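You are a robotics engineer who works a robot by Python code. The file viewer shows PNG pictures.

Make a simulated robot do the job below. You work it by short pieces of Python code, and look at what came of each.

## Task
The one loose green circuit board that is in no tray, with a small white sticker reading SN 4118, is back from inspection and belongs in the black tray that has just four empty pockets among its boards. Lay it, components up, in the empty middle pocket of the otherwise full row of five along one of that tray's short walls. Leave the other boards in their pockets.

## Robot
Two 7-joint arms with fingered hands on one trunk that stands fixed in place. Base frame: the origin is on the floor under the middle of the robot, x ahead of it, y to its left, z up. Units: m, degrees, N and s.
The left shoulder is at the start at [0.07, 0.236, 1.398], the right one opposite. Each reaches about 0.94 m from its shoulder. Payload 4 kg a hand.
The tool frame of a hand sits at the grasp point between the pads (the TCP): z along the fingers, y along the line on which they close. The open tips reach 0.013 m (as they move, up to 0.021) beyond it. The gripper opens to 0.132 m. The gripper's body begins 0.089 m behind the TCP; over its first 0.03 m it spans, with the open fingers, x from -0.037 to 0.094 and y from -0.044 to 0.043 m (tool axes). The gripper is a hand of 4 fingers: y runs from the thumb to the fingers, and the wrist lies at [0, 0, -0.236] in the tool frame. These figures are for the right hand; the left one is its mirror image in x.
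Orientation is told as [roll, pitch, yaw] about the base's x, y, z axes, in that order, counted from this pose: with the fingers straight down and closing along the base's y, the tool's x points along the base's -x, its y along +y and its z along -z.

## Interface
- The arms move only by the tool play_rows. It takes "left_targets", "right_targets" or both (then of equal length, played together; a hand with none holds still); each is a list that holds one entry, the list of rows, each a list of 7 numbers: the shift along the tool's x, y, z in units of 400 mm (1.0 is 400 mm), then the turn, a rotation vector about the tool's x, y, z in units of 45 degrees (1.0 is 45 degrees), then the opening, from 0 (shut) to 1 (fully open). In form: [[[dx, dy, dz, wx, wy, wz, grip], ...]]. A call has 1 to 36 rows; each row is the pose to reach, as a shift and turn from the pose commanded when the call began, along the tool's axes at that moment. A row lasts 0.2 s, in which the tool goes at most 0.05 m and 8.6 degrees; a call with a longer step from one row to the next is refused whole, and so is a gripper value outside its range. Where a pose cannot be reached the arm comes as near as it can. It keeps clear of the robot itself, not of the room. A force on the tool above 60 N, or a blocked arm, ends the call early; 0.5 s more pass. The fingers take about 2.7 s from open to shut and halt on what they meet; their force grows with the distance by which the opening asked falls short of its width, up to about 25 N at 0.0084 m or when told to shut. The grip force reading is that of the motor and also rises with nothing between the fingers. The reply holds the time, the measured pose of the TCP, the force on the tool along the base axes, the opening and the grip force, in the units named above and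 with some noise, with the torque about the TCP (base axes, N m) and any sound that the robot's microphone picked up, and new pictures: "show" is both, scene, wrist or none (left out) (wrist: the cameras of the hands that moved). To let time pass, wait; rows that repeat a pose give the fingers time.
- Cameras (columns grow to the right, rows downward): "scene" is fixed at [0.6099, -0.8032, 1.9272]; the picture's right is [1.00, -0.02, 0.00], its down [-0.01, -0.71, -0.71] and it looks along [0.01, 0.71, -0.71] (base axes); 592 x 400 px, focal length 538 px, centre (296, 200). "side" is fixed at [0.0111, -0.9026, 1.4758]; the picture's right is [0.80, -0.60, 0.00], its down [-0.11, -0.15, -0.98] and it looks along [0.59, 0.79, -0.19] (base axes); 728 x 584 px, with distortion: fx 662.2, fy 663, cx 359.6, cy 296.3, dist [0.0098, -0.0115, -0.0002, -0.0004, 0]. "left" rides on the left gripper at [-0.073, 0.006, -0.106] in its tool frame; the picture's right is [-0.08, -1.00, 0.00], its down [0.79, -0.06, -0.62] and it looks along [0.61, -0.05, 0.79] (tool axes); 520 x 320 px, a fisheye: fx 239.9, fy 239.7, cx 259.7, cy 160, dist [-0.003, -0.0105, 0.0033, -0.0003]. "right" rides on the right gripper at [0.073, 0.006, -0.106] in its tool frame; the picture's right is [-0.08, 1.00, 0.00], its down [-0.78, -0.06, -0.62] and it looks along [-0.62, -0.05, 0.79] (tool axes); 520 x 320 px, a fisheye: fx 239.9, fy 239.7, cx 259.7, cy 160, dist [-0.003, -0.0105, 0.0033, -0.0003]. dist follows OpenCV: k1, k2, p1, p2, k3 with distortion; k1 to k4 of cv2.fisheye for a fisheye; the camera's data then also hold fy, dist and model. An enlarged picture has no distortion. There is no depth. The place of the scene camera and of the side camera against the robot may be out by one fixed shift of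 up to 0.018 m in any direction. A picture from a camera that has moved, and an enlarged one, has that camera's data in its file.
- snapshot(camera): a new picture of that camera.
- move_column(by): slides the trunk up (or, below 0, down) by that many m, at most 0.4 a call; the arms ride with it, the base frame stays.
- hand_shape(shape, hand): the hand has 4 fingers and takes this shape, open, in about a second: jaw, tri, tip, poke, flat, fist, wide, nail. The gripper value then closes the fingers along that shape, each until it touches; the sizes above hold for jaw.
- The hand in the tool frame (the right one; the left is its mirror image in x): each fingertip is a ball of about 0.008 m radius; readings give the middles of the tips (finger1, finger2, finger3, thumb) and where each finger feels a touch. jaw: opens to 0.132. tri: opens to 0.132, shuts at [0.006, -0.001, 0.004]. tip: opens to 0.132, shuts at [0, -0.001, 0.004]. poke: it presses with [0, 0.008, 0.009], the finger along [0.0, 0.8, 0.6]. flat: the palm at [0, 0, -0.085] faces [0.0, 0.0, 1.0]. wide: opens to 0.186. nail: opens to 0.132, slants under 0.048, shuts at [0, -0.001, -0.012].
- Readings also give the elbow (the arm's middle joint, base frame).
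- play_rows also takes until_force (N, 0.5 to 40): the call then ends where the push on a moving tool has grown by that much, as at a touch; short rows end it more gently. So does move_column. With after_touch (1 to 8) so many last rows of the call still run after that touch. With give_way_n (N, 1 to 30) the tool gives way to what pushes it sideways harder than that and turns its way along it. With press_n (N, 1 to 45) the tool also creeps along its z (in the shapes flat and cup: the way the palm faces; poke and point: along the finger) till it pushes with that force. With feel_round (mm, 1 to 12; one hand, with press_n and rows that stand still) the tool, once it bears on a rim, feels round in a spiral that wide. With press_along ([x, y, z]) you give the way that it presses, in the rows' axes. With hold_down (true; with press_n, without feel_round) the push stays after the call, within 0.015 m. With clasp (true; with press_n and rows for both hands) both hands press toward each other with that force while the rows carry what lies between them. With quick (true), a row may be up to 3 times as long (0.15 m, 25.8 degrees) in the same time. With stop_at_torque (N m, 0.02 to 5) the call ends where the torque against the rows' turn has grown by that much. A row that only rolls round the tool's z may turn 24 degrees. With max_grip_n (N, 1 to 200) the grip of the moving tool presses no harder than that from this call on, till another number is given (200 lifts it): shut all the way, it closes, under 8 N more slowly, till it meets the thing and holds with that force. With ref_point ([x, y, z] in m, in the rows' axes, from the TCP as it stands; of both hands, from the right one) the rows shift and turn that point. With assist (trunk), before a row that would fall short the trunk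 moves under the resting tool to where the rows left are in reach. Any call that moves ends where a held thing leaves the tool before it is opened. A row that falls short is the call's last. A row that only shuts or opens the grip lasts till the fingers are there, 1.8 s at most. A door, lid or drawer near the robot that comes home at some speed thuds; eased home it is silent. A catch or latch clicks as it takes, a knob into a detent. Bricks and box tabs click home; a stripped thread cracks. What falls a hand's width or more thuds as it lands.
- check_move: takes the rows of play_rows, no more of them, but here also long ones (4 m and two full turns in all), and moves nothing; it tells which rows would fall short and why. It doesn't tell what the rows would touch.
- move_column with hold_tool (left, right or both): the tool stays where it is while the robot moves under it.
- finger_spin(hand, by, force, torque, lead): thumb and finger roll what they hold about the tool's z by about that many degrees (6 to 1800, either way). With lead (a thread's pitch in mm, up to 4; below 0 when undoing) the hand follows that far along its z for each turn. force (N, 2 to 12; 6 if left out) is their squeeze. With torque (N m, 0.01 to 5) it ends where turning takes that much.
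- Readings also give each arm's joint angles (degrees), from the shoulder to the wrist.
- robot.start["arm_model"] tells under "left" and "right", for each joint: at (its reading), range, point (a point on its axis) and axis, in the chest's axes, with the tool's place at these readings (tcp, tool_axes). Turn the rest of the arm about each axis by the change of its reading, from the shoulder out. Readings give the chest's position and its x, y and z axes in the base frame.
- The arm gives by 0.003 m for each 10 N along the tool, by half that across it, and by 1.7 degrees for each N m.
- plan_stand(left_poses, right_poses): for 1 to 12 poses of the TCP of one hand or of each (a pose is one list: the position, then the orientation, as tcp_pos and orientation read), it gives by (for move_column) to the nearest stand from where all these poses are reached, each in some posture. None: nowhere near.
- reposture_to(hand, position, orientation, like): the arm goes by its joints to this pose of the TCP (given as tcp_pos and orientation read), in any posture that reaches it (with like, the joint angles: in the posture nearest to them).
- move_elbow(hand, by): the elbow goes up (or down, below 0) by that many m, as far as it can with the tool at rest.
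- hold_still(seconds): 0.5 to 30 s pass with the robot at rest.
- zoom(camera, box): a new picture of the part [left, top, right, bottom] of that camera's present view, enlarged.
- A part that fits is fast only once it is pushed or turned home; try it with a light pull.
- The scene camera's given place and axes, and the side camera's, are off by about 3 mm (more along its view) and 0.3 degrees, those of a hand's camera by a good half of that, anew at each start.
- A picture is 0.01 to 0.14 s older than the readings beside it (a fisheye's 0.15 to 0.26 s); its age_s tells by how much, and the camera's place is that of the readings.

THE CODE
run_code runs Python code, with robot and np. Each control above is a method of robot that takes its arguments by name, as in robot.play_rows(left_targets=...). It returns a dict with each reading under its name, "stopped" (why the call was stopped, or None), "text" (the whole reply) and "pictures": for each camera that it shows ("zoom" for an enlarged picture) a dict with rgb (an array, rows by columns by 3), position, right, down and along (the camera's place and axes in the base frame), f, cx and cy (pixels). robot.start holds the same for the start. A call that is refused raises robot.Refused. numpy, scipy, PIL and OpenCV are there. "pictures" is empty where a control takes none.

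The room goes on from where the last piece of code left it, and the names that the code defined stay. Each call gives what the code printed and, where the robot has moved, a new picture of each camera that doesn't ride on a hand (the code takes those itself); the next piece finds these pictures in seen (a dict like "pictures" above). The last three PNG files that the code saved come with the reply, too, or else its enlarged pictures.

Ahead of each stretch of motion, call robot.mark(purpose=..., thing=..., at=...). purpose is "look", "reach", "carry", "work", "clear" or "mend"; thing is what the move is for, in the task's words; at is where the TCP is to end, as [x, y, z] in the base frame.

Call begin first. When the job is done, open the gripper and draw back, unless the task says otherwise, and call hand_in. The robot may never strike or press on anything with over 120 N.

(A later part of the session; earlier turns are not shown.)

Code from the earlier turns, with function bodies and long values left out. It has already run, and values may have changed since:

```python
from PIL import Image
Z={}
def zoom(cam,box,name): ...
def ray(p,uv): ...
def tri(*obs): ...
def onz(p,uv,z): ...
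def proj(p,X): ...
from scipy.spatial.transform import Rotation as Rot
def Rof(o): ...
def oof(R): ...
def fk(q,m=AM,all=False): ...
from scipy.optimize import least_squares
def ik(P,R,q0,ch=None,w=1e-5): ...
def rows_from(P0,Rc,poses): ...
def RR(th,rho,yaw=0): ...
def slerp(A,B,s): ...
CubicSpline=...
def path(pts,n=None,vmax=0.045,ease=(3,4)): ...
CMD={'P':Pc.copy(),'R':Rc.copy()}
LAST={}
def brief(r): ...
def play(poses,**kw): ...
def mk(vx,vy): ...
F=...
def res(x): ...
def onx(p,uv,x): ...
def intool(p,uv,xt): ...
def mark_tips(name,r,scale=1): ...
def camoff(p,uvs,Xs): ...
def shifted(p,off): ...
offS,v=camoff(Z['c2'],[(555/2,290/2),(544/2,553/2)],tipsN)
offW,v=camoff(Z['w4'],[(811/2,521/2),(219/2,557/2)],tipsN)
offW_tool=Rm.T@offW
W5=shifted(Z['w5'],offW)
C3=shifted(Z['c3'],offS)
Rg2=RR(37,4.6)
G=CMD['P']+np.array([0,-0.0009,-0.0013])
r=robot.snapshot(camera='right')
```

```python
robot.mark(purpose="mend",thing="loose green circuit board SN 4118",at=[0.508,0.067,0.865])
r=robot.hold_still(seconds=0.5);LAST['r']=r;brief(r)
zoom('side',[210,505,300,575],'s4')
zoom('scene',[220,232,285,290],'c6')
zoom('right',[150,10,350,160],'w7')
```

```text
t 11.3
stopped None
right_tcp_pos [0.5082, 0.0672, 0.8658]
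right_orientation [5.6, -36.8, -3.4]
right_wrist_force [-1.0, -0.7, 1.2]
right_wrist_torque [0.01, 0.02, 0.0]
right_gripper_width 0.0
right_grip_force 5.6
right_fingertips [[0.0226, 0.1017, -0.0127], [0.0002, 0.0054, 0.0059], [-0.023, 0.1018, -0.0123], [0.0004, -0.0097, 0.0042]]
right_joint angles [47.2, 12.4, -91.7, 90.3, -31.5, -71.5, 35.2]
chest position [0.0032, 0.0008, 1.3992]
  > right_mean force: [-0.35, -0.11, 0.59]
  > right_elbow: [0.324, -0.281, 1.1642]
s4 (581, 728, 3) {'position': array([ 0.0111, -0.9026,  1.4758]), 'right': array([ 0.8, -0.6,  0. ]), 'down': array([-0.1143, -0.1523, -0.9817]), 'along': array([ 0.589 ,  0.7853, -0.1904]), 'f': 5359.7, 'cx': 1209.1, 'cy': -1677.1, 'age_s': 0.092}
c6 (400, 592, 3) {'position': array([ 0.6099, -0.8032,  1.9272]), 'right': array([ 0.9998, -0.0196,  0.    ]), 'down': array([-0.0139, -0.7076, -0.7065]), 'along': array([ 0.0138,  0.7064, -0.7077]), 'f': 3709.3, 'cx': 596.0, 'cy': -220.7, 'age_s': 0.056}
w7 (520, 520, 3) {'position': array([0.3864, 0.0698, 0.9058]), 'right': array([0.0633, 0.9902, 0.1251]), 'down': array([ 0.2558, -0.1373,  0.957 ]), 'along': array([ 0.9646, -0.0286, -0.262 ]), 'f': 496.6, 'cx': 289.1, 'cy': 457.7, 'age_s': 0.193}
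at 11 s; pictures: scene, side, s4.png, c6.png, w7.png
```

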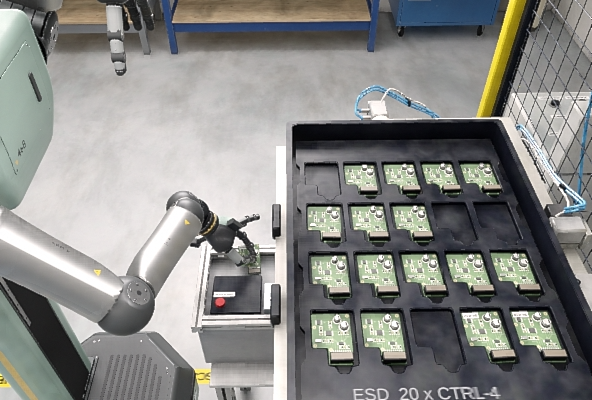

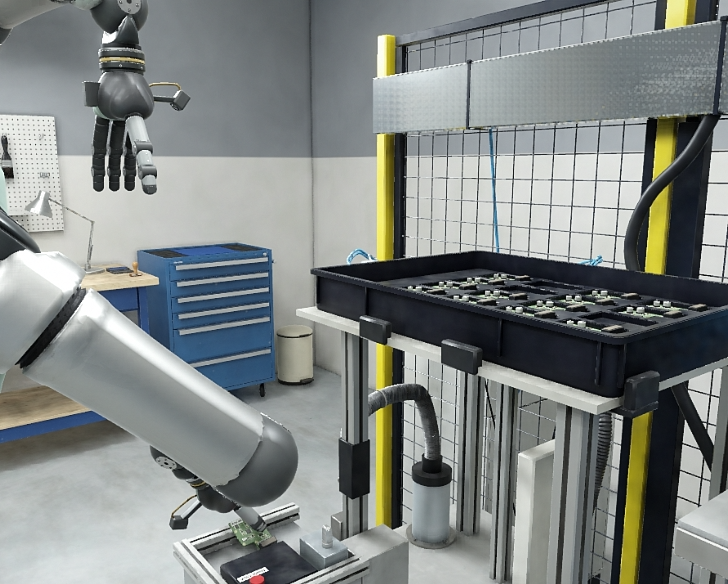

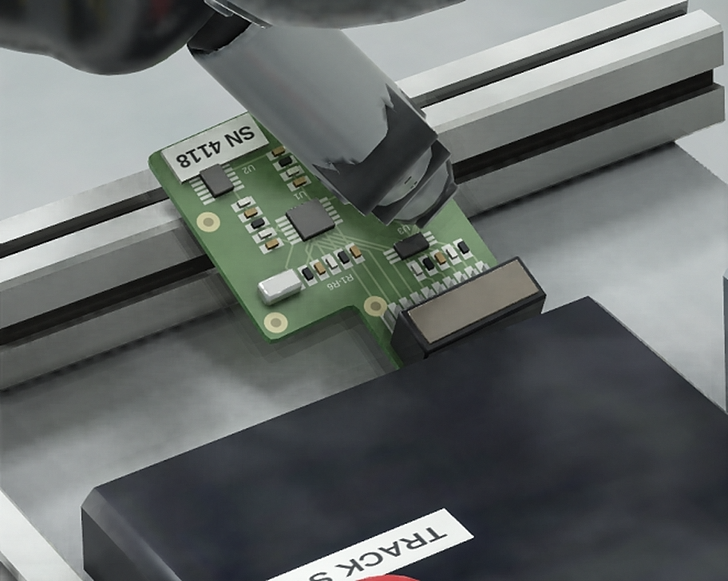

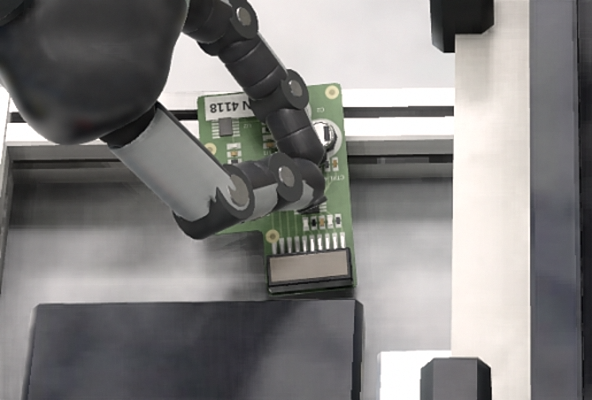

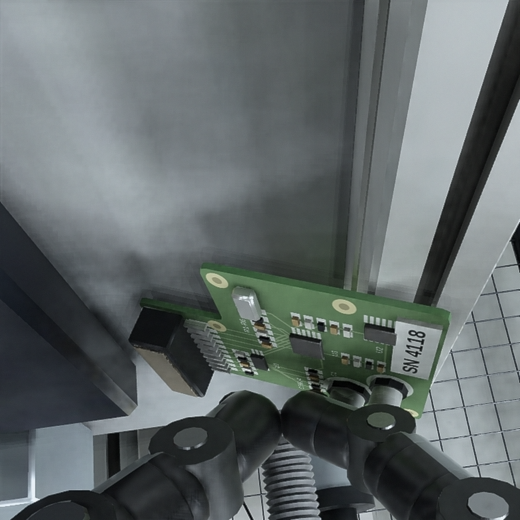

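```python
zoom('right',[195,110,285,175],'w8')
zoom('right',[120,60,260,200],'w9')
zoom('scene',[232,250,272,282],'c7')
```

```text
w8 (520, 520, 3) {'position': array([0.3864, 0.0698, 0.9058]), 'right': array([0.0633, 0.9902, 0.1251]), 'down': array([ 0.2558, -0.1373,  0.957 ]), 'along': array([ 0.9646, -0.0286, -0.262 ]), 'f': 1340.7, 'cx': 376.1, 'cy': 362.5, 'age_s': 0.193}
w9 (520, 520, 3) {'position': array([0.3864, 0.0698, 0.9058]), 'right': array([0.0633, 0.9902, 0.1251]), 'down': array([ 0.2558, -0.1373,  0.957 ]), 'along': array([ 0.9646, -0.0286, -0.262 ]), 'f': 729.5, 'cx': 519.0, 'cy': 376.0, 'age_s': 0.193}
c7 (400, 592, 3) {'position': array([ 0.6099, -0.8032,  1.9272]), 'right': array([ 0.9998, -0.0196,  0.    ]), 'down': array([-0.0139, -0.7076, -0.7065]), 'along': array([ 0.0138,  0.7064, -0.7077]), 'f': 6723.0, 'cx': 846.0, 'cy': -625.0, 'age_s': 0.056}
at 11 s; pictures: w8.png, w9.png, c7.png
```

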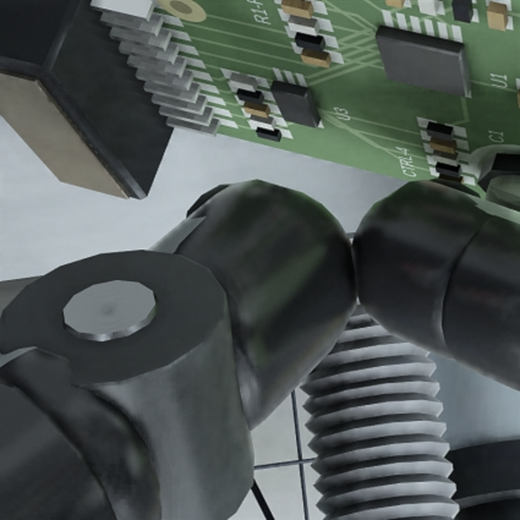

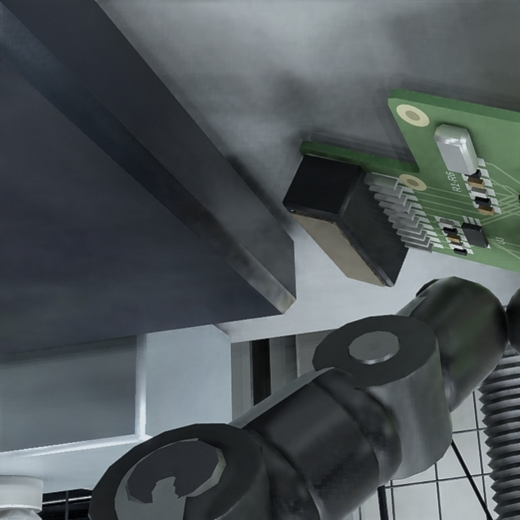

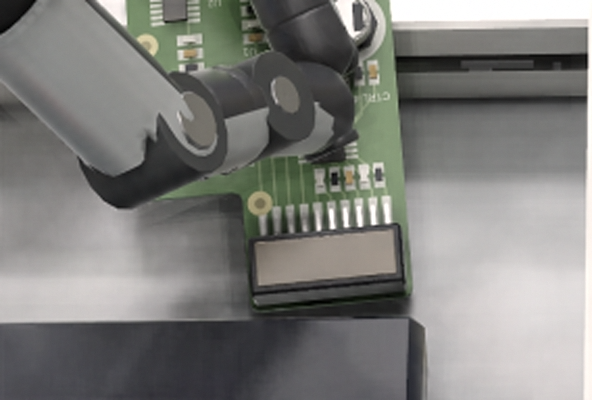

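```python
BM={k:np.array(v)/1000 for k,v in dict(hTR=(13.0,68.6,0),hL=(-34.4,51.0,0),hBL=(-34.2,21.7,0),hC=(-13.1,15.4,0),conTL=(-14.1,4.4,11.2),conTR=(14.1,4.4,11.2),conBR=(14.1,-4.4,11.2),conBL=(-14.1,-4.4,11.2),cap1=(7.8,49.9,7.8),cap2=(-1.5,61.6,7.8)).items()}
O0=np.array([0.5093,0.0658,0.8536])
offD,v=camoff(Z['b'],[F[n][1] for n in BM],[O0+BM[n] for n in BM]);print('side off',offD,v.std(0))
offS2,v=camoff(Z['f'],[F[n][0] for n in BM],[O0+BM[n] for n in BM]);print('scene off',offS2,v.std(0),offS)
def fitboard(obs,x0):
    def res(x):
        Rr=Rot.from_euler('xyz',x[3:],degrees=True).as_matrix();out=[]
        for p,n,uv in obs:
            X=Rr@BM[n]+x[:3];o,d=ray(p,uv);v=X-o;out+=list(v-d*(v@d))
        return np.array(out)*1000
    s=least_squares(res,x0,x_scale=[.001]*3+[1]*3);print('pose',s.x,'resid',np.linalg.norm(res(s.x).reshape(-1,3),axis=1).round(1));return s.x
c6,c7,s4=shifted(Z['c6'],offS2),shifted(Z['c7'],offS2),shifted(Z['s4'],offD)
w7,w8,w9=[shifted(Z[k],offW) for k in ('w7','w8','w9')]
ob=[(c6,'hTR',(332,92)),(c7,'hL',(147,45)),(c7,'hC',(260,203)),(c7,'conTL',(254,243)),(c7,'conTR',(393,230)),(c7,'conBR',(397,273)),(c7,'conBL',(257,286)),
(s4,'hL',(208,222)),(s4,'hBL',(276,322)),(s4,'hC',(376,306)),(s4,'conTL',(407,314)),(s4,'conTR',(513,262)),(s4,'conBR',(533,292)),(s4,'conBL',(428,344)),
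(w7,'hL',(344,307)),(w9,'hBL',(413,115)),(w9,'hC',(411,183)),(w8,'conTR',(128,197)),(w8,'conBR',(62,180)),(w8,'conTL',(38,80))]
x=fitboard(ob,np.array([0.515,0.04,0.83,22,0,5]))
Ob=x[:3];Rb=Rot.from_euler('xyz',x[3:],degrees=True).as_matrix()
for n,p in dict(nearL=(-17,-7.5,-1.6),nearR=(17,-7.5,-1.6),farL=(-37.5,72,0),farR=(17,72,0),notch=(-37.5,18,-1.6),con_near_top=(0,-6,11),con_far_top=(0,6,11)).items(): print(n,Ob+Rb@np.array(p)/1000)
print('box far-right top',tri((c7,(410,319)),(s4,(588,297)),(w9,(280,314))))
print('box far-left top',tri((c6,(37,305)),(s4,(95,487))))
print('box bottom',tri((w9,(293,240)),(c7,(424,400))))
for zf in (0.82,0.825): print('box floor edge',onz(w9,(293,240),zf),onz(w9,(100,0),zf))
print('rail near top edge',onz(c6,(100,143),0.852),onz(c6,(440,140),0.852),'far',onz(c6,(440,88),0.852))
```

```text
side off [-0.0005  0.0015  0.0021] [0.0002 0.0001 0.0001]
scene off [-0.0076  0.001   0.0016] [0.0002 0.0002 0.0002] [-0.0077  0.0006  0.0012]
pose [ 0.5135  0.0382  0.8307 24.514  -1.4751  4.506 ] resid [0.2 0.5 0.  0.3 0.3 0.2 0.3 0.6 0.4 0.5 0.3 0.6 1.  0.2 1.  0.3 0.3 0.1
 0.3 0.6]
nearL [0.4971 0.0307 0.8257]
nearR [0.531  0.0334 0.8265]
farL [0.4702 0.1005 0.8596]
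farR [0.5245 0.1048 0.861 ]
notch [0.4746 0.0522 0.8357]
con_near_top [0.514  0.0282 0.8382]
con_far_top [0.5131 0.0391 0.8432]
box far-right top (array([0.5312, 0.015 , 0.8446]), [0.00019065662772802498, 0.00035081904421121833, 0.0003798674885319447])
box far-left top (array([0.4164, 0.0142, 0.8454]), [0.00045438629525249176, 0.000454386295252758])
box bottom (array([0.5345, 0.0145, 0.823 ]), [0.003143103390579196, 0.003143103390579151])
box floor edge [0.5447 0.0137 0.82  ] [0.4676 0.0146 0.82  ]
box floor edge [0.5353 0.017  0.825 ] [0.4628 0.0178 0.825 ]
rail near top edge [0.4342 0.0843 0.852 ] [0.5612 0.0832 0.852 ] far [0.561  0.1086 0.852 ]
at 11 s; pictures: none, as the robot has not moved
```

```python
I=shifted(Z['i'],offS2);Gs=shifted(Z['g'],offD);A=shifted(Z['a'],offS2)
print('left rail',[onz(A,uv,0.852) for uv in [(24,142),(73,141),(1,330),(47,399)]])
print('near rail',[onz(I,uv,0.852) for uv in [(172,296),(330,294),(172,316)]])
print('box top',[onz(I,uv,0.845) for uv in [(200,202),(310,201),(310,286),(193,289)]])
print('red',tri((I,(214,264)),(Gs,(259,547))))
print('keybox far-left top',tri((I,(319,218)),(Gs,(363,445))),'near-left',tri((I,(318,279)),(Gs,(425,495))))
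for z in (0.862,): print([onz(Gs,uv,z) for uv in [(363,445),(421,420),(480,467),(425,495)]])
print('key top',tri((Gs,(429,418)),(shifted(Z['w9'],offW),(0,520))))
print('far rail end',onz(Gs,(347,360),0.852),onz(Gs,(362,371),0.852))
zoom('scene',[190,225,290,335],'c8')
zoom('side',[165,490,385,584],'s5')
```

```text
left rail [array([0.3756, 0.1119, 0.852 ]), array([0.398 , 0.1121, 0.852 ]), array([0.3766, 0.0058, 0.852 ]), array([ 0.4001, -0.0308,  0.852 ])]
near rail [array([ 0.3977, -0.1041,  0.852 ]), array([ 0.5539, -0.1048,  0.852 ]), array([ 0.4   , -0.1269,  0.852 ])]
box top [array([0.414 , 0.0161, 0.845 ]), array([0.5306, 0.0151, 0.845 ]), array([ 0.5334, -0.0906,  0.845 ]), array([ 0.4165, -0.0918,  0.845 ])]
red (array([ 0.4365, -0.0685,  0.8538]), [0.00010609827933507054, 0.0001060982793352995])
keybox far-left top (array([ 0.5422, -0.0227,  0.8652]), [0.0006688635505719435, 0.0006688635505716829]) near-left (array([ 0.5432, -0.0973,  0.865 ]), [0.0014455564203287579, 0.001445556420328865])
[array([ 0.545 , -0.0191,  0.862 ]), array([ 0.5958, -0.0161,  0.862 ]), array([ 0.5944, -0.0904,  0.862 ]), array([ 0.5459, -0.0953,  0.862 ])]
key top (array([ 0.5671, -0.0664,  0.8845]), [0.010838437750982729, 0.010838437750982874])
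far rail end [0.6081 0.1067 0.852 ] [0.6084 0.085  0.852 ]
c8 (400, 592, 3) {'position': array([ 0.6099, -0.8032,  1.9272]), 'right': array([ 0.9998, -0.0196,  0.    ]), 'down': array([-0.0139, -0.7076, -0.7065]), 'along': array([ 0.0138,  0.7064, -0.7077]), 'f': 1955.8, 'cx': 499.6, 'cy': -90.9, 'age_s': 0.056}
s5 (581, 728, 3) {'position': array([ 0.0111, -0.9026,  1.4758]), 'right': array([ 0.8, -0.6,  0. ]), 'down': array([-0.1143, -0.1523, -0.9817]), 'along': array([ 0.589 ,  0.7853, -0.1904]), 'f': 2194.4, 'cx': 643.6, 'cy': -402.6, 'age_s': 0.092}
at 11 s; pictures: c8.png, s5.png
```

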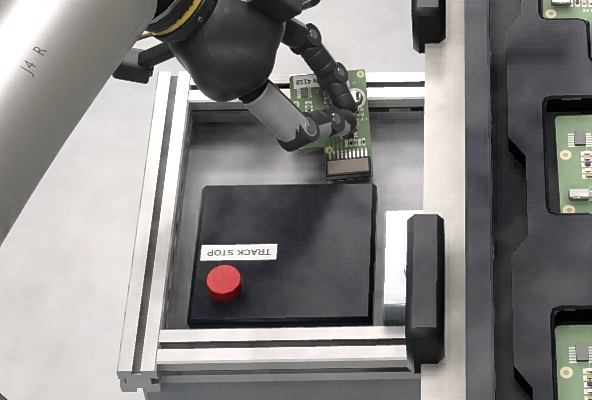

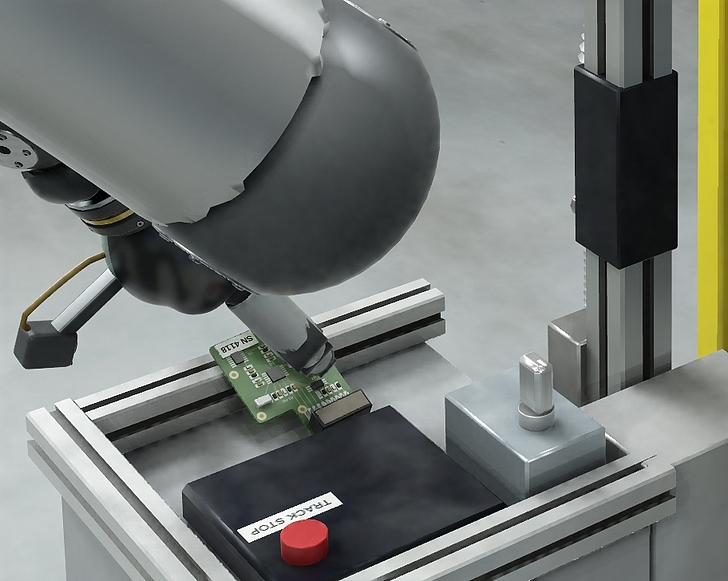

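```python
mid_t=np.array([0,-0.0012,0.005])
Rb=Rot.from_euler('xyz',[24.5,-0.7,4.5],degrees=True).as_matrix()
Rx1=RR(-2,3,94.5)
gx=Ob+Rb@np.array([0,0,0.0065])-Rx1@mid_t
print('grasp tcp',gx,oof(Rx1))
for t in ([0.023,0.102,-0.012],[-0.023,0.102,-0.012]): print('idle',gx+Rx1@np.array(t))
P0=CMD['P'].copy();Ra=CMD['R'].copy()
hov=gx+np.array([0,0,0.022])
cs=CubicSpline([0,0.15,0.45,0.78,1],[P0,P0+[-0.002,-0.003,0.016],[0.508,0.055,0.900],[0.512,0.040,0.886],hov])
n=17;poses=[]
for i in range(1,n+1):
    s=i/n;u=np.clip((i-1.5)/(n-3.0),0,1);u=0.6*u+0.4*(3*u*u-2*u**3)
    poses.append((cs(s),slerp(Ra,Rx1,u),float(np.clip((i-2)/9,0,1)*0.33)))
for P,Rr,g in poses: print(P,[(P+Rr@np.array(t)).round(3).tolist() for t in ([0.023,0.102,-0.012],[-0.023,0.102,-0.012],[0.09,0,-0.1])],round(g,2))
t=robot.check_move(right_targets=[rows_from(CMD['P'],CMD['R'],poses+[(gx,Rx1,0.33)])])['text'];print(t)
```

```text
grasp tcp [0.5126 0.0356 0.8416] [ 3.0018  1.9973 94.6047]
idle [0.4135 0.0052 0.8598]
idle [0.4098 0.051  0.8582]
[0.5076 0.0659 0.8716] [[0.482, 0.168, 0.876], [0.519, 0.166, 0.903], [0.376, 0.064, 0.897]] 0.0
[0.5069 0.0647 0.8779] [[0.478, 0.166, 0.881], [0.515, 0.165, 0.908], [0.375, 0.058, 0.905]] 0.0
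[0.5065 0.0634 0.8837] [[0.469, 0.162, 0.884], [0.506, 0.165, 0.91], [0.377, 0.046, 0.915]] 0.04
[0.5065 0.062  0.8889] [[0.458, 0.156, 0.887], [0.496, 0.164, 0.912], [0.38, 0.033, 0.925]] 0.07
[0.5067 0.0604 0.8934] [[0.448, 0.148, 0.89], [0.485, 0.162, 0.913], [0.386, 0.018, 0.935]] 0.11
[0.507  0.0586 0.8968] [[0.438, 0.138, 0.892], [0.474, 0.157, 0.913], [0.394, 0.004, 0.945]] 0.15
[0.5076 0.0565 0.8992] [[0.428, 0.125, 0.894], [0.462, 0.151, 0.912], [0.405, -0.01, 0.955]] 0.18
[0.5082 0.0541 0.9002] [[0.42, 0.111, 0.895], [0.451, 0.142, 0.911], [0.418, -0.023, 0.964]] 0.22
[0.509  0.0515 0.8998] [[0.413, 0.096, 0.896], [0.44, 0.131, 0.909], [0.433, -0.034, 0.971]] 0.26
[0.5098 0.0487 0.8982] [[0.409, 0.079, 0.897], [0.431, 0.118, 0.907], [0.449, -0.042, 0.977]] 0.29
[0.5105 0.0458 0.8955] [[0.407, 0.063, 0.897], [0.424, 0.105, 0.904], [0.465, -0.048, 0.98]] 0.33
[0.5112 0.0431 0.8918] [[0.406, 0.047, 0.897], [0.418, 0.091, 0.902], [0.482, -0.052, 0.983]] 0.33
[0.5119 0.0406 0.8873] [[0.407, 0.032, 0.897], [0.414, 0.078, 0.899], [0.496, -0.053, 0.983]] 0.33
[0.5124 0.0385 0.8821] [[0.41, 0.02, 0.895], [0.412, 0.066, 0.896], [0.51, -0.052, 0.981]] 0.33
[0.5127 0.0368 0.8763] [[0.412, 0.01, 0.893], [0.41, 0.056, 0.892], [0.52, -0.051, 0.978]] 0.33
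[0.5128 0.0358 0.8701] [[0.414, 0.005, 0.888], [0.41, 0.051, 0.887], [0.525, -0.05, 0.973]] 0.33
[0.5126 0.0356 0.8636] [[0.414, 0.005, 0.882], [0.41, 0.051, 0.88], [0.525, -0.05, 0.967]] 0.33
every row is in reach
right fingertips at the last pose, as now bent (base frame): [[0.413, 0.005, 0.86], [0.507, 0.035, 0.836], [0.41, 0.051, 0.858], [0.522, 0.036, 0.837]]
at 11 s; pictures: scene, side
```

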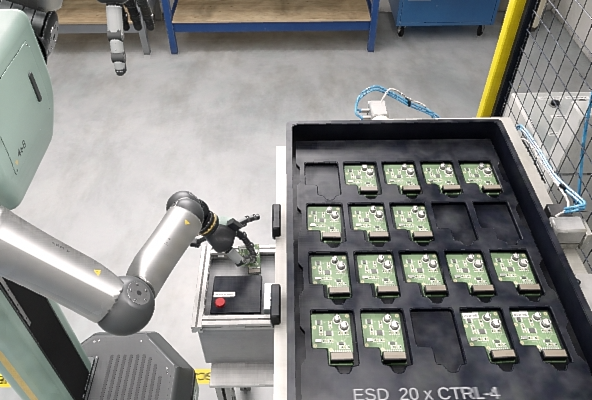

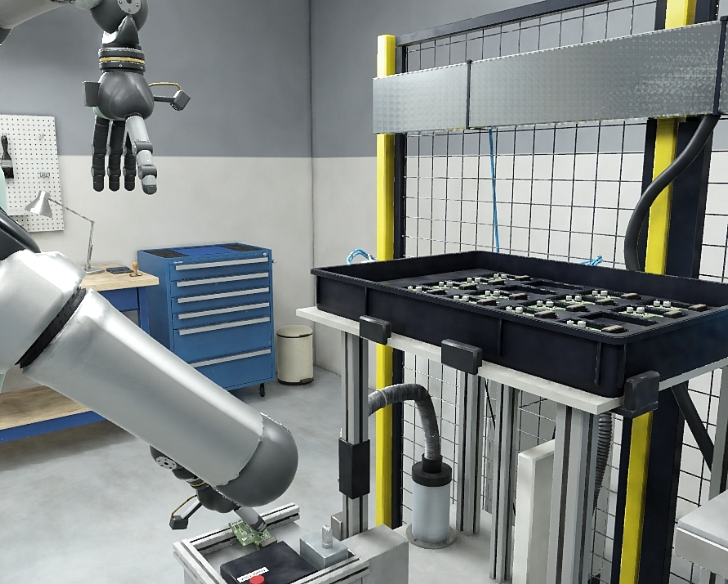

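```python
robot.mark(purpose="mend",thing="loose green circuit board SN 4118, tipped off its rail",at=[float(v) for v in gx])
r=play(poses)
zoom('right',[170,60,350,200],'w10');mark_tips('w10',r,2)
zoom('scene',[215,225,290,290],'c9');mark_tips('c9',r,2)
zoom('side',[165,470,345,584],'s6');mark_tips('s6',r,1)
```

```text
Traceback (most recent call last):
  File "code28", line 3, in <module>
    r=play(poses)
  File "code12", line 11, in play
    r=robot.play_rows(right_targets=[rows],**kw)
Refused: row 8 steps farther than a row can; nothing moved
at 11 s; pictures: scene, side
```

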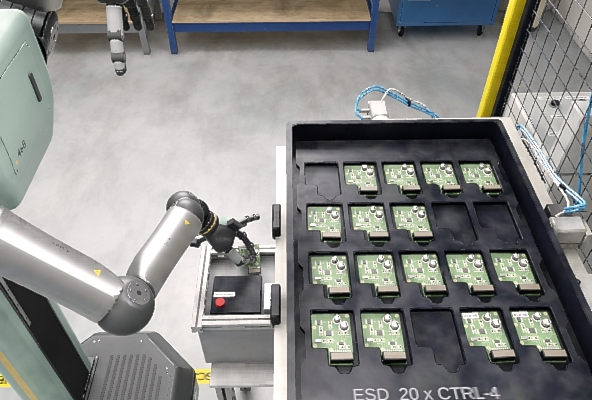

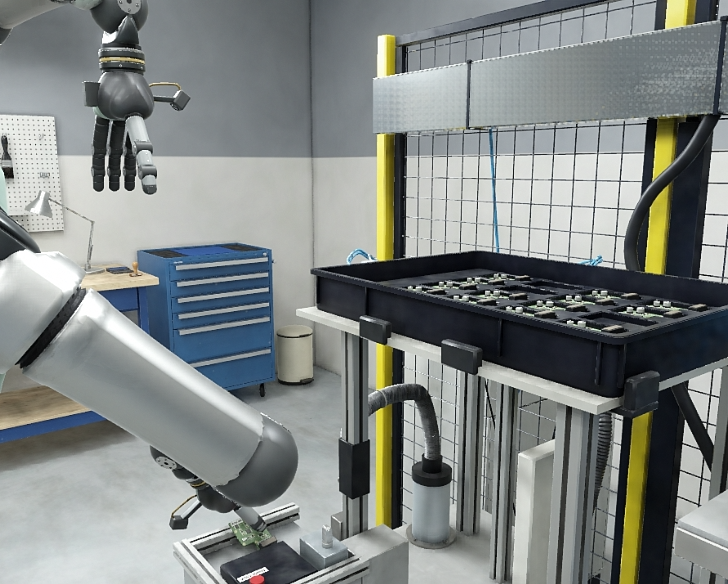

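```python
n=19;poses=[]
for i in range(1,n+1):
    s=i/n;u=np.clip((i-1.5)/(n-3.0),0,1);u=0.6*u+0.4*(3*u*u-2*u**3)
    poses.append((cs(s),slerp(Ra,Rx1,u),float(np.clip((i-2)/10,0,1)*0.33)))
robot.mark(purpose="mend",thing="loose green circuit board SN 4118, tipped off its rail",at=[float(v) for v in gx])
r=play(poses)
zoom('right',[170,60,350,200],'w10');mark_tips('w10',r,2)
zoom('scene',[215,225,290,290],'c9');mark_tips('c9',r,2)
zoom('side',[165,470,345,584],'s6');mark_tips('s6',r,1)
```

```text
t 15.5
stopped None
right_tcp_pos [0.5112, 0.0363, 0.8625]
right_orientation [3.1, 2.1, 94.6]
right_wrist_force [0.6, 0.4, -0.5]
right_wrist_torque [-0.03, 0.02, 0.02]
right_gripper_width 0.0425
right_grip_force 0.0
right_fingertips [[0.0231, 0.0976, -0.0081], [0.0006, 0.0299, 0.0057], [-0.0229, 0.1026, -0.0122], [-0.0002, -0.0321, 0.0041]]
right_joint angles [71.5, -4.2, -104.1, 56.6, -72.7, -7.2, -32.5]
chest position [0.0035, 0.0013, 1.3969]
  > right_elbow: [0.393, -0.1759, 1.2813]
  > right joints allow a turn about the tool's z of: [210.0, -170.0]
w10 (520, 520, 3) {'position': array([ 0.517 , -0.0333,  0.9724]), 'right': array([-0.9988, -0.0007,  0.0502]), 'down': array([0.0287, 0.8121, 0.5828]), 'along': array([-0.0411,  0.5836, -0.811 ]), 'f': 617.2, 'cx': 258.8, 'cy': 349.8, 'age_s': 0.194}
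w10 [ 0.0231  0.0976 -0.0081] [0.4163 0.006  0.8767] [823.2912 192.0928]
w10 [0.0006 0.0299 0.0057] [0.4812 0.0331 0.8585] [398.3673 287.0529]
w10 [-0.0229  0.1026 -0.0122] [0.4079 0.0516 0.8794] [755.9605 405.0909]
w10 [-0.0002 -0.0321  0.0041] [0.5429 0.0388 0.8567] [113.4886 312.6428]
c9 (400, 592, 3) {'position': array([ 0.6099, -0.8032,  1.9272]), 'right': array([ 0.9998, -0.0196,  0.    ]), 'down': array([-0.0139, -0.7076, -0.7065]), 'along': array([ 0.0138,  0.7064, -0.7077]), 'f': 3309.8, 'cx': 563.7, 'cy': -153.8, 'age_s': 0.058}
c9 [ 0.0231  0.0976 -0.0081] [0.4163 0.006  0.8767] [ 35.5568 280.6832]
c9 [0.0006 0.0299 0.0057] [0.4812 0.0331 0.8585] [206.7969 252.2988]
c9 [-0.0229  0.1026 -0.0122] [0.4079 0.0516 0.8794] [ 24.3938 186.9978]
c9 [-0.0002 -0.0321  0.0041] [0.5429 0.0388 0.8567] [359.3075 241.551 ]
s6 (581, 728, 3) {'position': array([ 0.0111, -0.9026,  1.4758]), 'right': array([ 0.8, -0.6,  0. ]), 'down': array([-0.1143, -0.1523, -0.9817]), 'along': array([ 0.589 ,  0.7853, -0.1904]), 'f': 2682.3, 'cx': 786.7, 'cy': -621.3, 'age_s': 0.094}
s6 [ 0.0231  0.0976 -0.0081] [0.4163 0.006  0.8767] [230.7617 393.6004]
s6 [0.0006 0.0299 0.0057] [0.4812 0.0331 0.8585] [346.4044 352.1067]
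s6 [-0.0229  0.1026 -0.0122] [0.4079 0.0516 0.8794] [162.6657 344.4916]
s6 [-0.0002 -0.0321  0.0041] [0.5429 0.0388 0.8567] [467.2385 303.7063]
at 16 s; pictures: scene, side, w10.png, c9.png, s6.png
```

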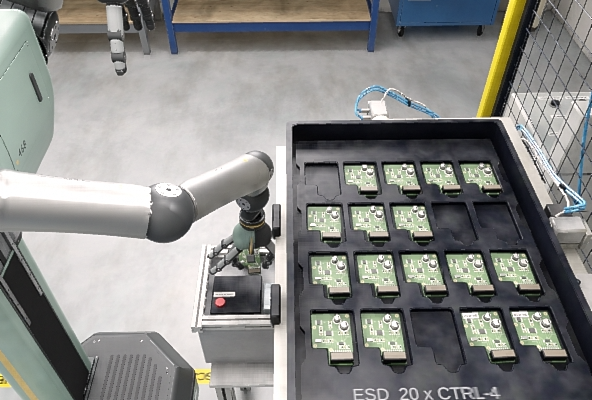

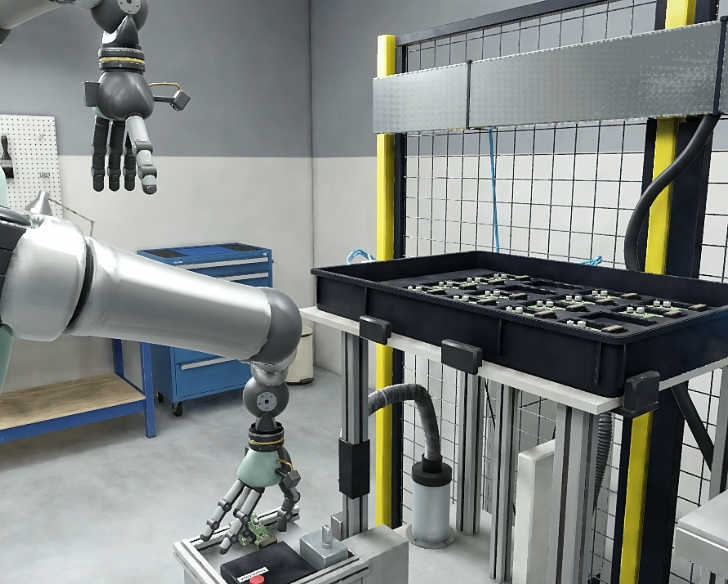

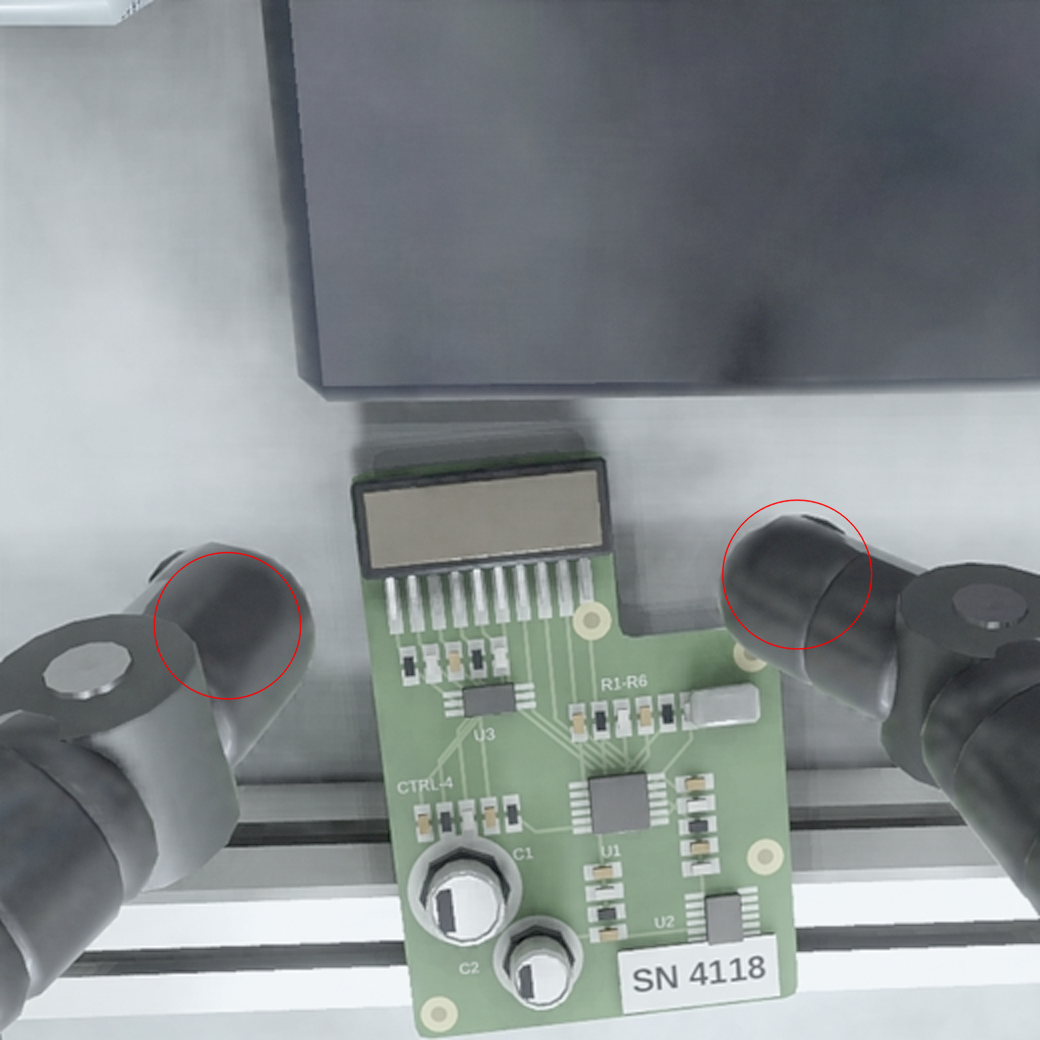

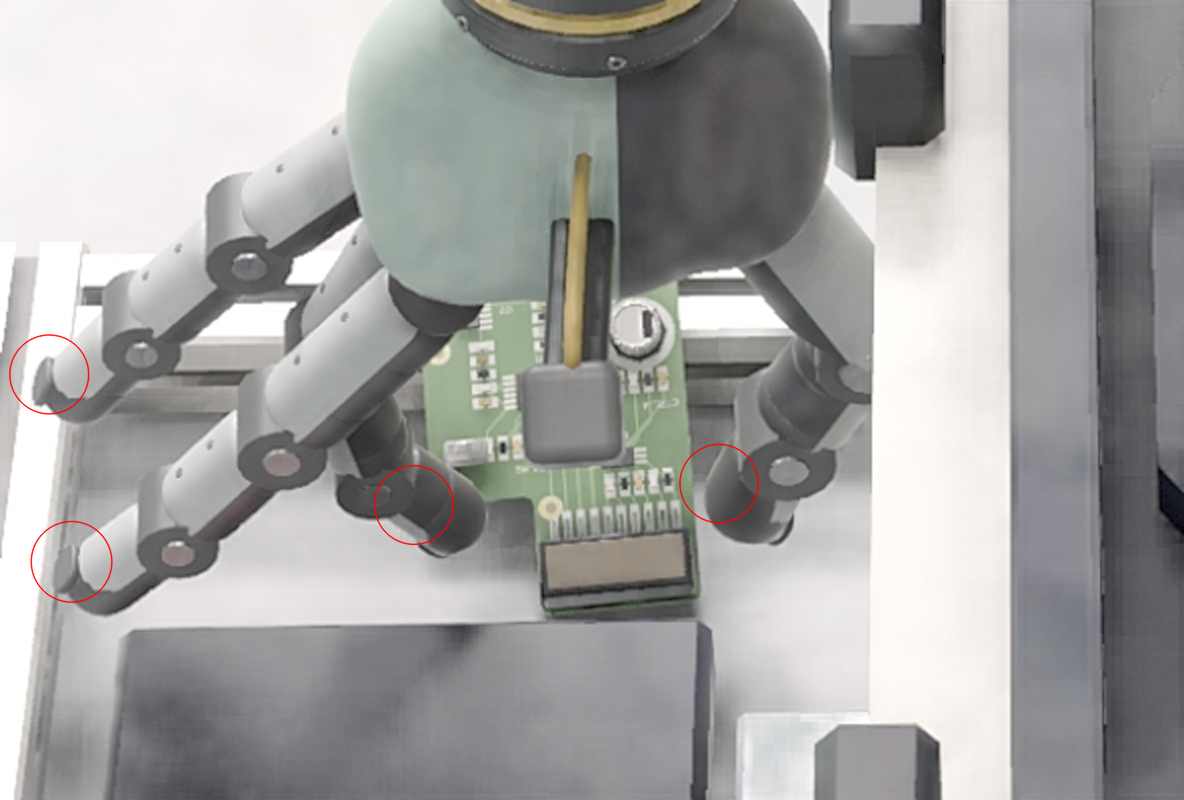

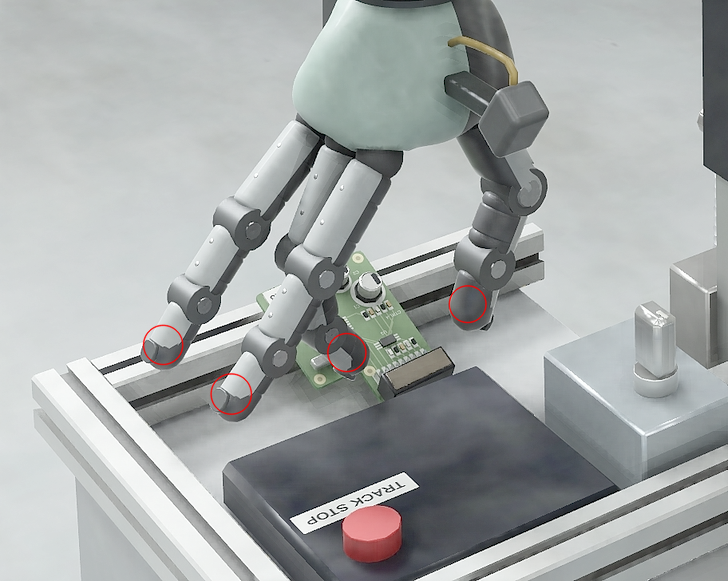

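```python
r=LAST['r'];Pm=np.array(r['right_tcp_pos']);Rm=Rof(r['right_orientation'])
P_,R_,pts,_=fk(np.array(r['right_joint angles']),all=True);print((pts+np.array(r['chest position'])).round(3),P_+r['chest position'])
c9=shifted(Z['c9'],offS2);s6=shifted(Z['s6'],offD);w10=shifted(Z['w10'],Rm@offW_tool)
wob=[('hTR',(438,1013)),('hL',(765,857)),('hC',(591,621)),('conTL',(603,545)),('conTR',(373,568)),('conBR',(363,494)),('conBL',(596,471)),('cap1',(465,906)),('cap2',(540,974))]
xw=fitboard([(w10,n,np.array(uv)/2) for n,uv in wob],x)
off,v=camoff(w10,[np.array(uv)/2 for n,uv in wob],[Ob+Rb@BM[n] for n,uv in wob]);print(off,v.std(0))
w10b=shifted(w10,off)
th=tri((w10b,(244/2,614/2)),(c9,(744/2,507/2)),(s6,(470,311)));print('thumb',th)
fi=tri((w10b,(792/2,586/2)),(c9,(448/2,513/2)),(s6,(348,358)));print('finger',fi)
print('mid',(th[0]+fi[0])/2,'from readings',Pm+Rm@mid_t,'in board frame',Rb.T@(th[0]-Ob),Rb.T@(fi[0]-Ob))
print('idle1',tri((c9,(100/2,577/2)),(s6,(233,401))),'idle3',tri((c9,(76/2,385/2)),(s6,(163,349))))
```

```text
[[ 0.071 -0.16   1.397]
 [ 0.071 -0.233  1.397]
 [ 0.169 -0.226  1.365]
 [ 0.395 -0.178  1.282]
 [ 0.535  0.045  1.18 ]
 [ 0.522  0.047  1.102]
 [ 0.52   0.044  1.047]] [0.5112 0.0372 0.8662]
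pose [ 0.5158  0.0399  0.8277 23.7234 -2.5627  3.6689] resid [0.2 0.2 0.  0.1 0.1 0.1 0.1 0.4 0.5]
[-0.0023  0.0002  0.0005] [0.0005 0.0005 0.0006]
thumb (array([0.5403, 0.035 , 0.8581]), [0.0010735455223354637, 0.0009885297971902682, 0.0004432075748130248])
finger (array([0.4806, 0.0337, 0.8583]), [0.0004080138035338738, 0.00034604215240410915, 0.0002068399107809759])
mid [0.5104 0.0344 0.8582] from readings [0.5121 0.0362 0.8574] in board frame [0.0268 0.0064 0.0268] [-0.0328  0.0099  0.0263]
idle1 (array([0.4147, 0.0033, 0.878 ]), [2.0716495698122926e-05, 2.0716495698045964e-05]) idle3 (array([0.4059, 0.0495, 0.8815]), [0.0001621772193590318, 0.00016217721935891816])
at 16 s; pictures: none, as the robot has not moved
```

```python
th=tri((w10b,(228/2,630/2)),(c9,(752/2,499/2)),(s6,(471,308)));print('thumb',th)
fi=tri((w10b,(792/2,587/2)),(c9,(448/2,514/2)),(s6,(348,358)));print('finger',fi)
ax=(th[0]-fi[0])/np.linalg.norm(th[0]-fi[0])
midm=((th[0]-ax*0.0095)+(fi[0]+ax*0.008))/2
print(ax,midm,Pm+Rm@np.array([0,0,0.005]))
tgt=Ob+Rb@np.array([0,0.001,0.0064]);print(tgt,tgt-midm)
Rx2=RR(-2,2.5,94.5)
P0=CMD['P'].copy();G=P0+(tgt-midm)
poses=[]
for sxy,sz,g in [(0.5,0.2,0.32),(0.9,0.5,0.31),(1,0.75,0.30),(1,0.92,0.29),(1,1,0.29)]:
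    poses.append((P0+(G-P0)*np.array([sxy,sxy,sz]),slerp(Rx1,Rx2,sxy),g))
robot.mark(purpose="mend",thing="loose green circuit board SN 4118, tipped off its rail",at=[float(v) for v in G])
r=play(poses,until_force=4)
zoom('right',[195,95,325,195],'w11');mark_tips('w11',r,2)
zoom('scene',[230,250,275,285],'c10');mark_tips('c10',r,2)
zoom('side',[215,505,305,575],'s7');mark_tips('s7',r,1)
```

```text
thumb (array([0.542 , 0.037 , 0.8581]), [0.0009487464766555401, 0.0009221353691632572, 0.00034347682125584003])
finger (array([0.4806, 0.0337, 0.8582]), [0.0005435159442178643, 0.0004990467469642959, 0.00019965810482820622])
[ 0.9985  0.0541 -0.0024] [0.5105 0.0353 0.8581] [0.5109 0.0361 0.8575]
[0.5135 0.0365 0.8369] [ 0.003   0.0011 -0.0212]
t 17.1
stopped None
right_tcp_pos [0.5153, 0.0365, 0.8426]
right_orientation [2.6, 2.2, 94.5]
right_wrist_force [0.0, 1.3, -0.3]
right_wrist_torque [0.02, 0.0, 0.02]
right_gripper_width 0.0382
right_grip_force 0.0
right_fingertips [[0.0233, 0.1001, -0.0106], [0.0004, 0.0267, 0.0059], [-0.0232, 0.1018, -0.0099], [-0.001, -0.0295, 0.004]]
right_joint angles [69.6, -6.1, -105.8, 51.9, -70.2, -7.1, -34.9]
chest position [0.0034, 0.0014, 1.3969]
  > right_elbow: [0.3885, -0.1692, 1.2715]
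  > right joints allow a turn about the tool's z of: [260.0, -160.0]
w11 (520, 520, 3) {'position': array([ 0.5217, -0.032 ,  0.9519]), 'right': array([-0.9992,  0.0001,  0.0412]), 'down': array([0.0241, 0.812 , 0.5832]), 'along': array([-0.0335,  0.5836, -0.8114]), 'f': 911.3, 'cx': 258.6, 'cy': 321.2, 'age_s': 0.198}
w11 [ 0.0233  0.1001 -0.0106] [0.4179 0.0061 0.8586] [1156.6193   87.4727]
w11 [0.0004 0.0267 0.0059] [0.4885 0.0338 0.8379] [455.3493 225.7294]
w11 [-0.0232  0.1018 -0.0099] [0.4125 0.0522 0.8562] [993.2984 390.6981]
w11 [-0.001  -0.0295  0.004 ] [0.5444 0.0396 0.8372] [ 72.1085 265.4881]
c10 (400, 592, 3) {'position': array([ 0.6099, -0.8032,  1.9272]), 'right': array([ 0.9998, -0.0196,  0.    ]), 'down': array([-0.0139, -0.7076, -0.7065]), 'along': array([ 0.0138,  0.7064, -0.7077]), 'f': 6146.8, 'cx': 793.1, 'cy': -571.4, 'age_s': 0.095}
c10 [ 0.0233  0.1001 -0.0106] [0.4179 0.0061 0.8586] [-170.9595  286.6397]
c10 [0.0004 0.0267 0.0059] [0.4885 0.0338 0.8379] [170.5277 237.2876]
c10 [-0.0232  0.1018 -0.0099] [0.4125 0.0522 0.8562] [-175.0388  125.3642]
c10 [-0.001  -0.0295  0.004 ] [0.5444 0.0396 0.8372] [424.1967 214.4468]
s7 (581, 728, 3) {'position': array([ 0.0111, -0.9026,  1.4758]), 'right': array([ 0.8, -0.6,  0. ]), 'down': array([-0.1143, -0.1523, -0.9817]), 'along': array([ 0.589 ,  0.7853, -0.1904]), 'f': 5364.5, 'cx': 1169.2, 'cy': -1678.8, 'age_s': 0.064}
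s7 [ 0.0233  0.1001 -0.0106] [0.4179 0.0061 0.8586] [ 68.0203 430.6277]
s7 [0.0004 0.0267 0.0059] [0.4885 0.0338 0.8379] [320.9885 343.5563]
s7 [-0.0232  0.1018 -0.0099] [0.4125 0.0522 0.8562] [-53.9496 346.8433]
s7 [-0.001  -0.0295  0.004 ] [0.5444 0.0396 0.8372] [536.5431 248.7868]
at 17 s; pictures: scene, side, w11.png, c10.png, s7.png
```

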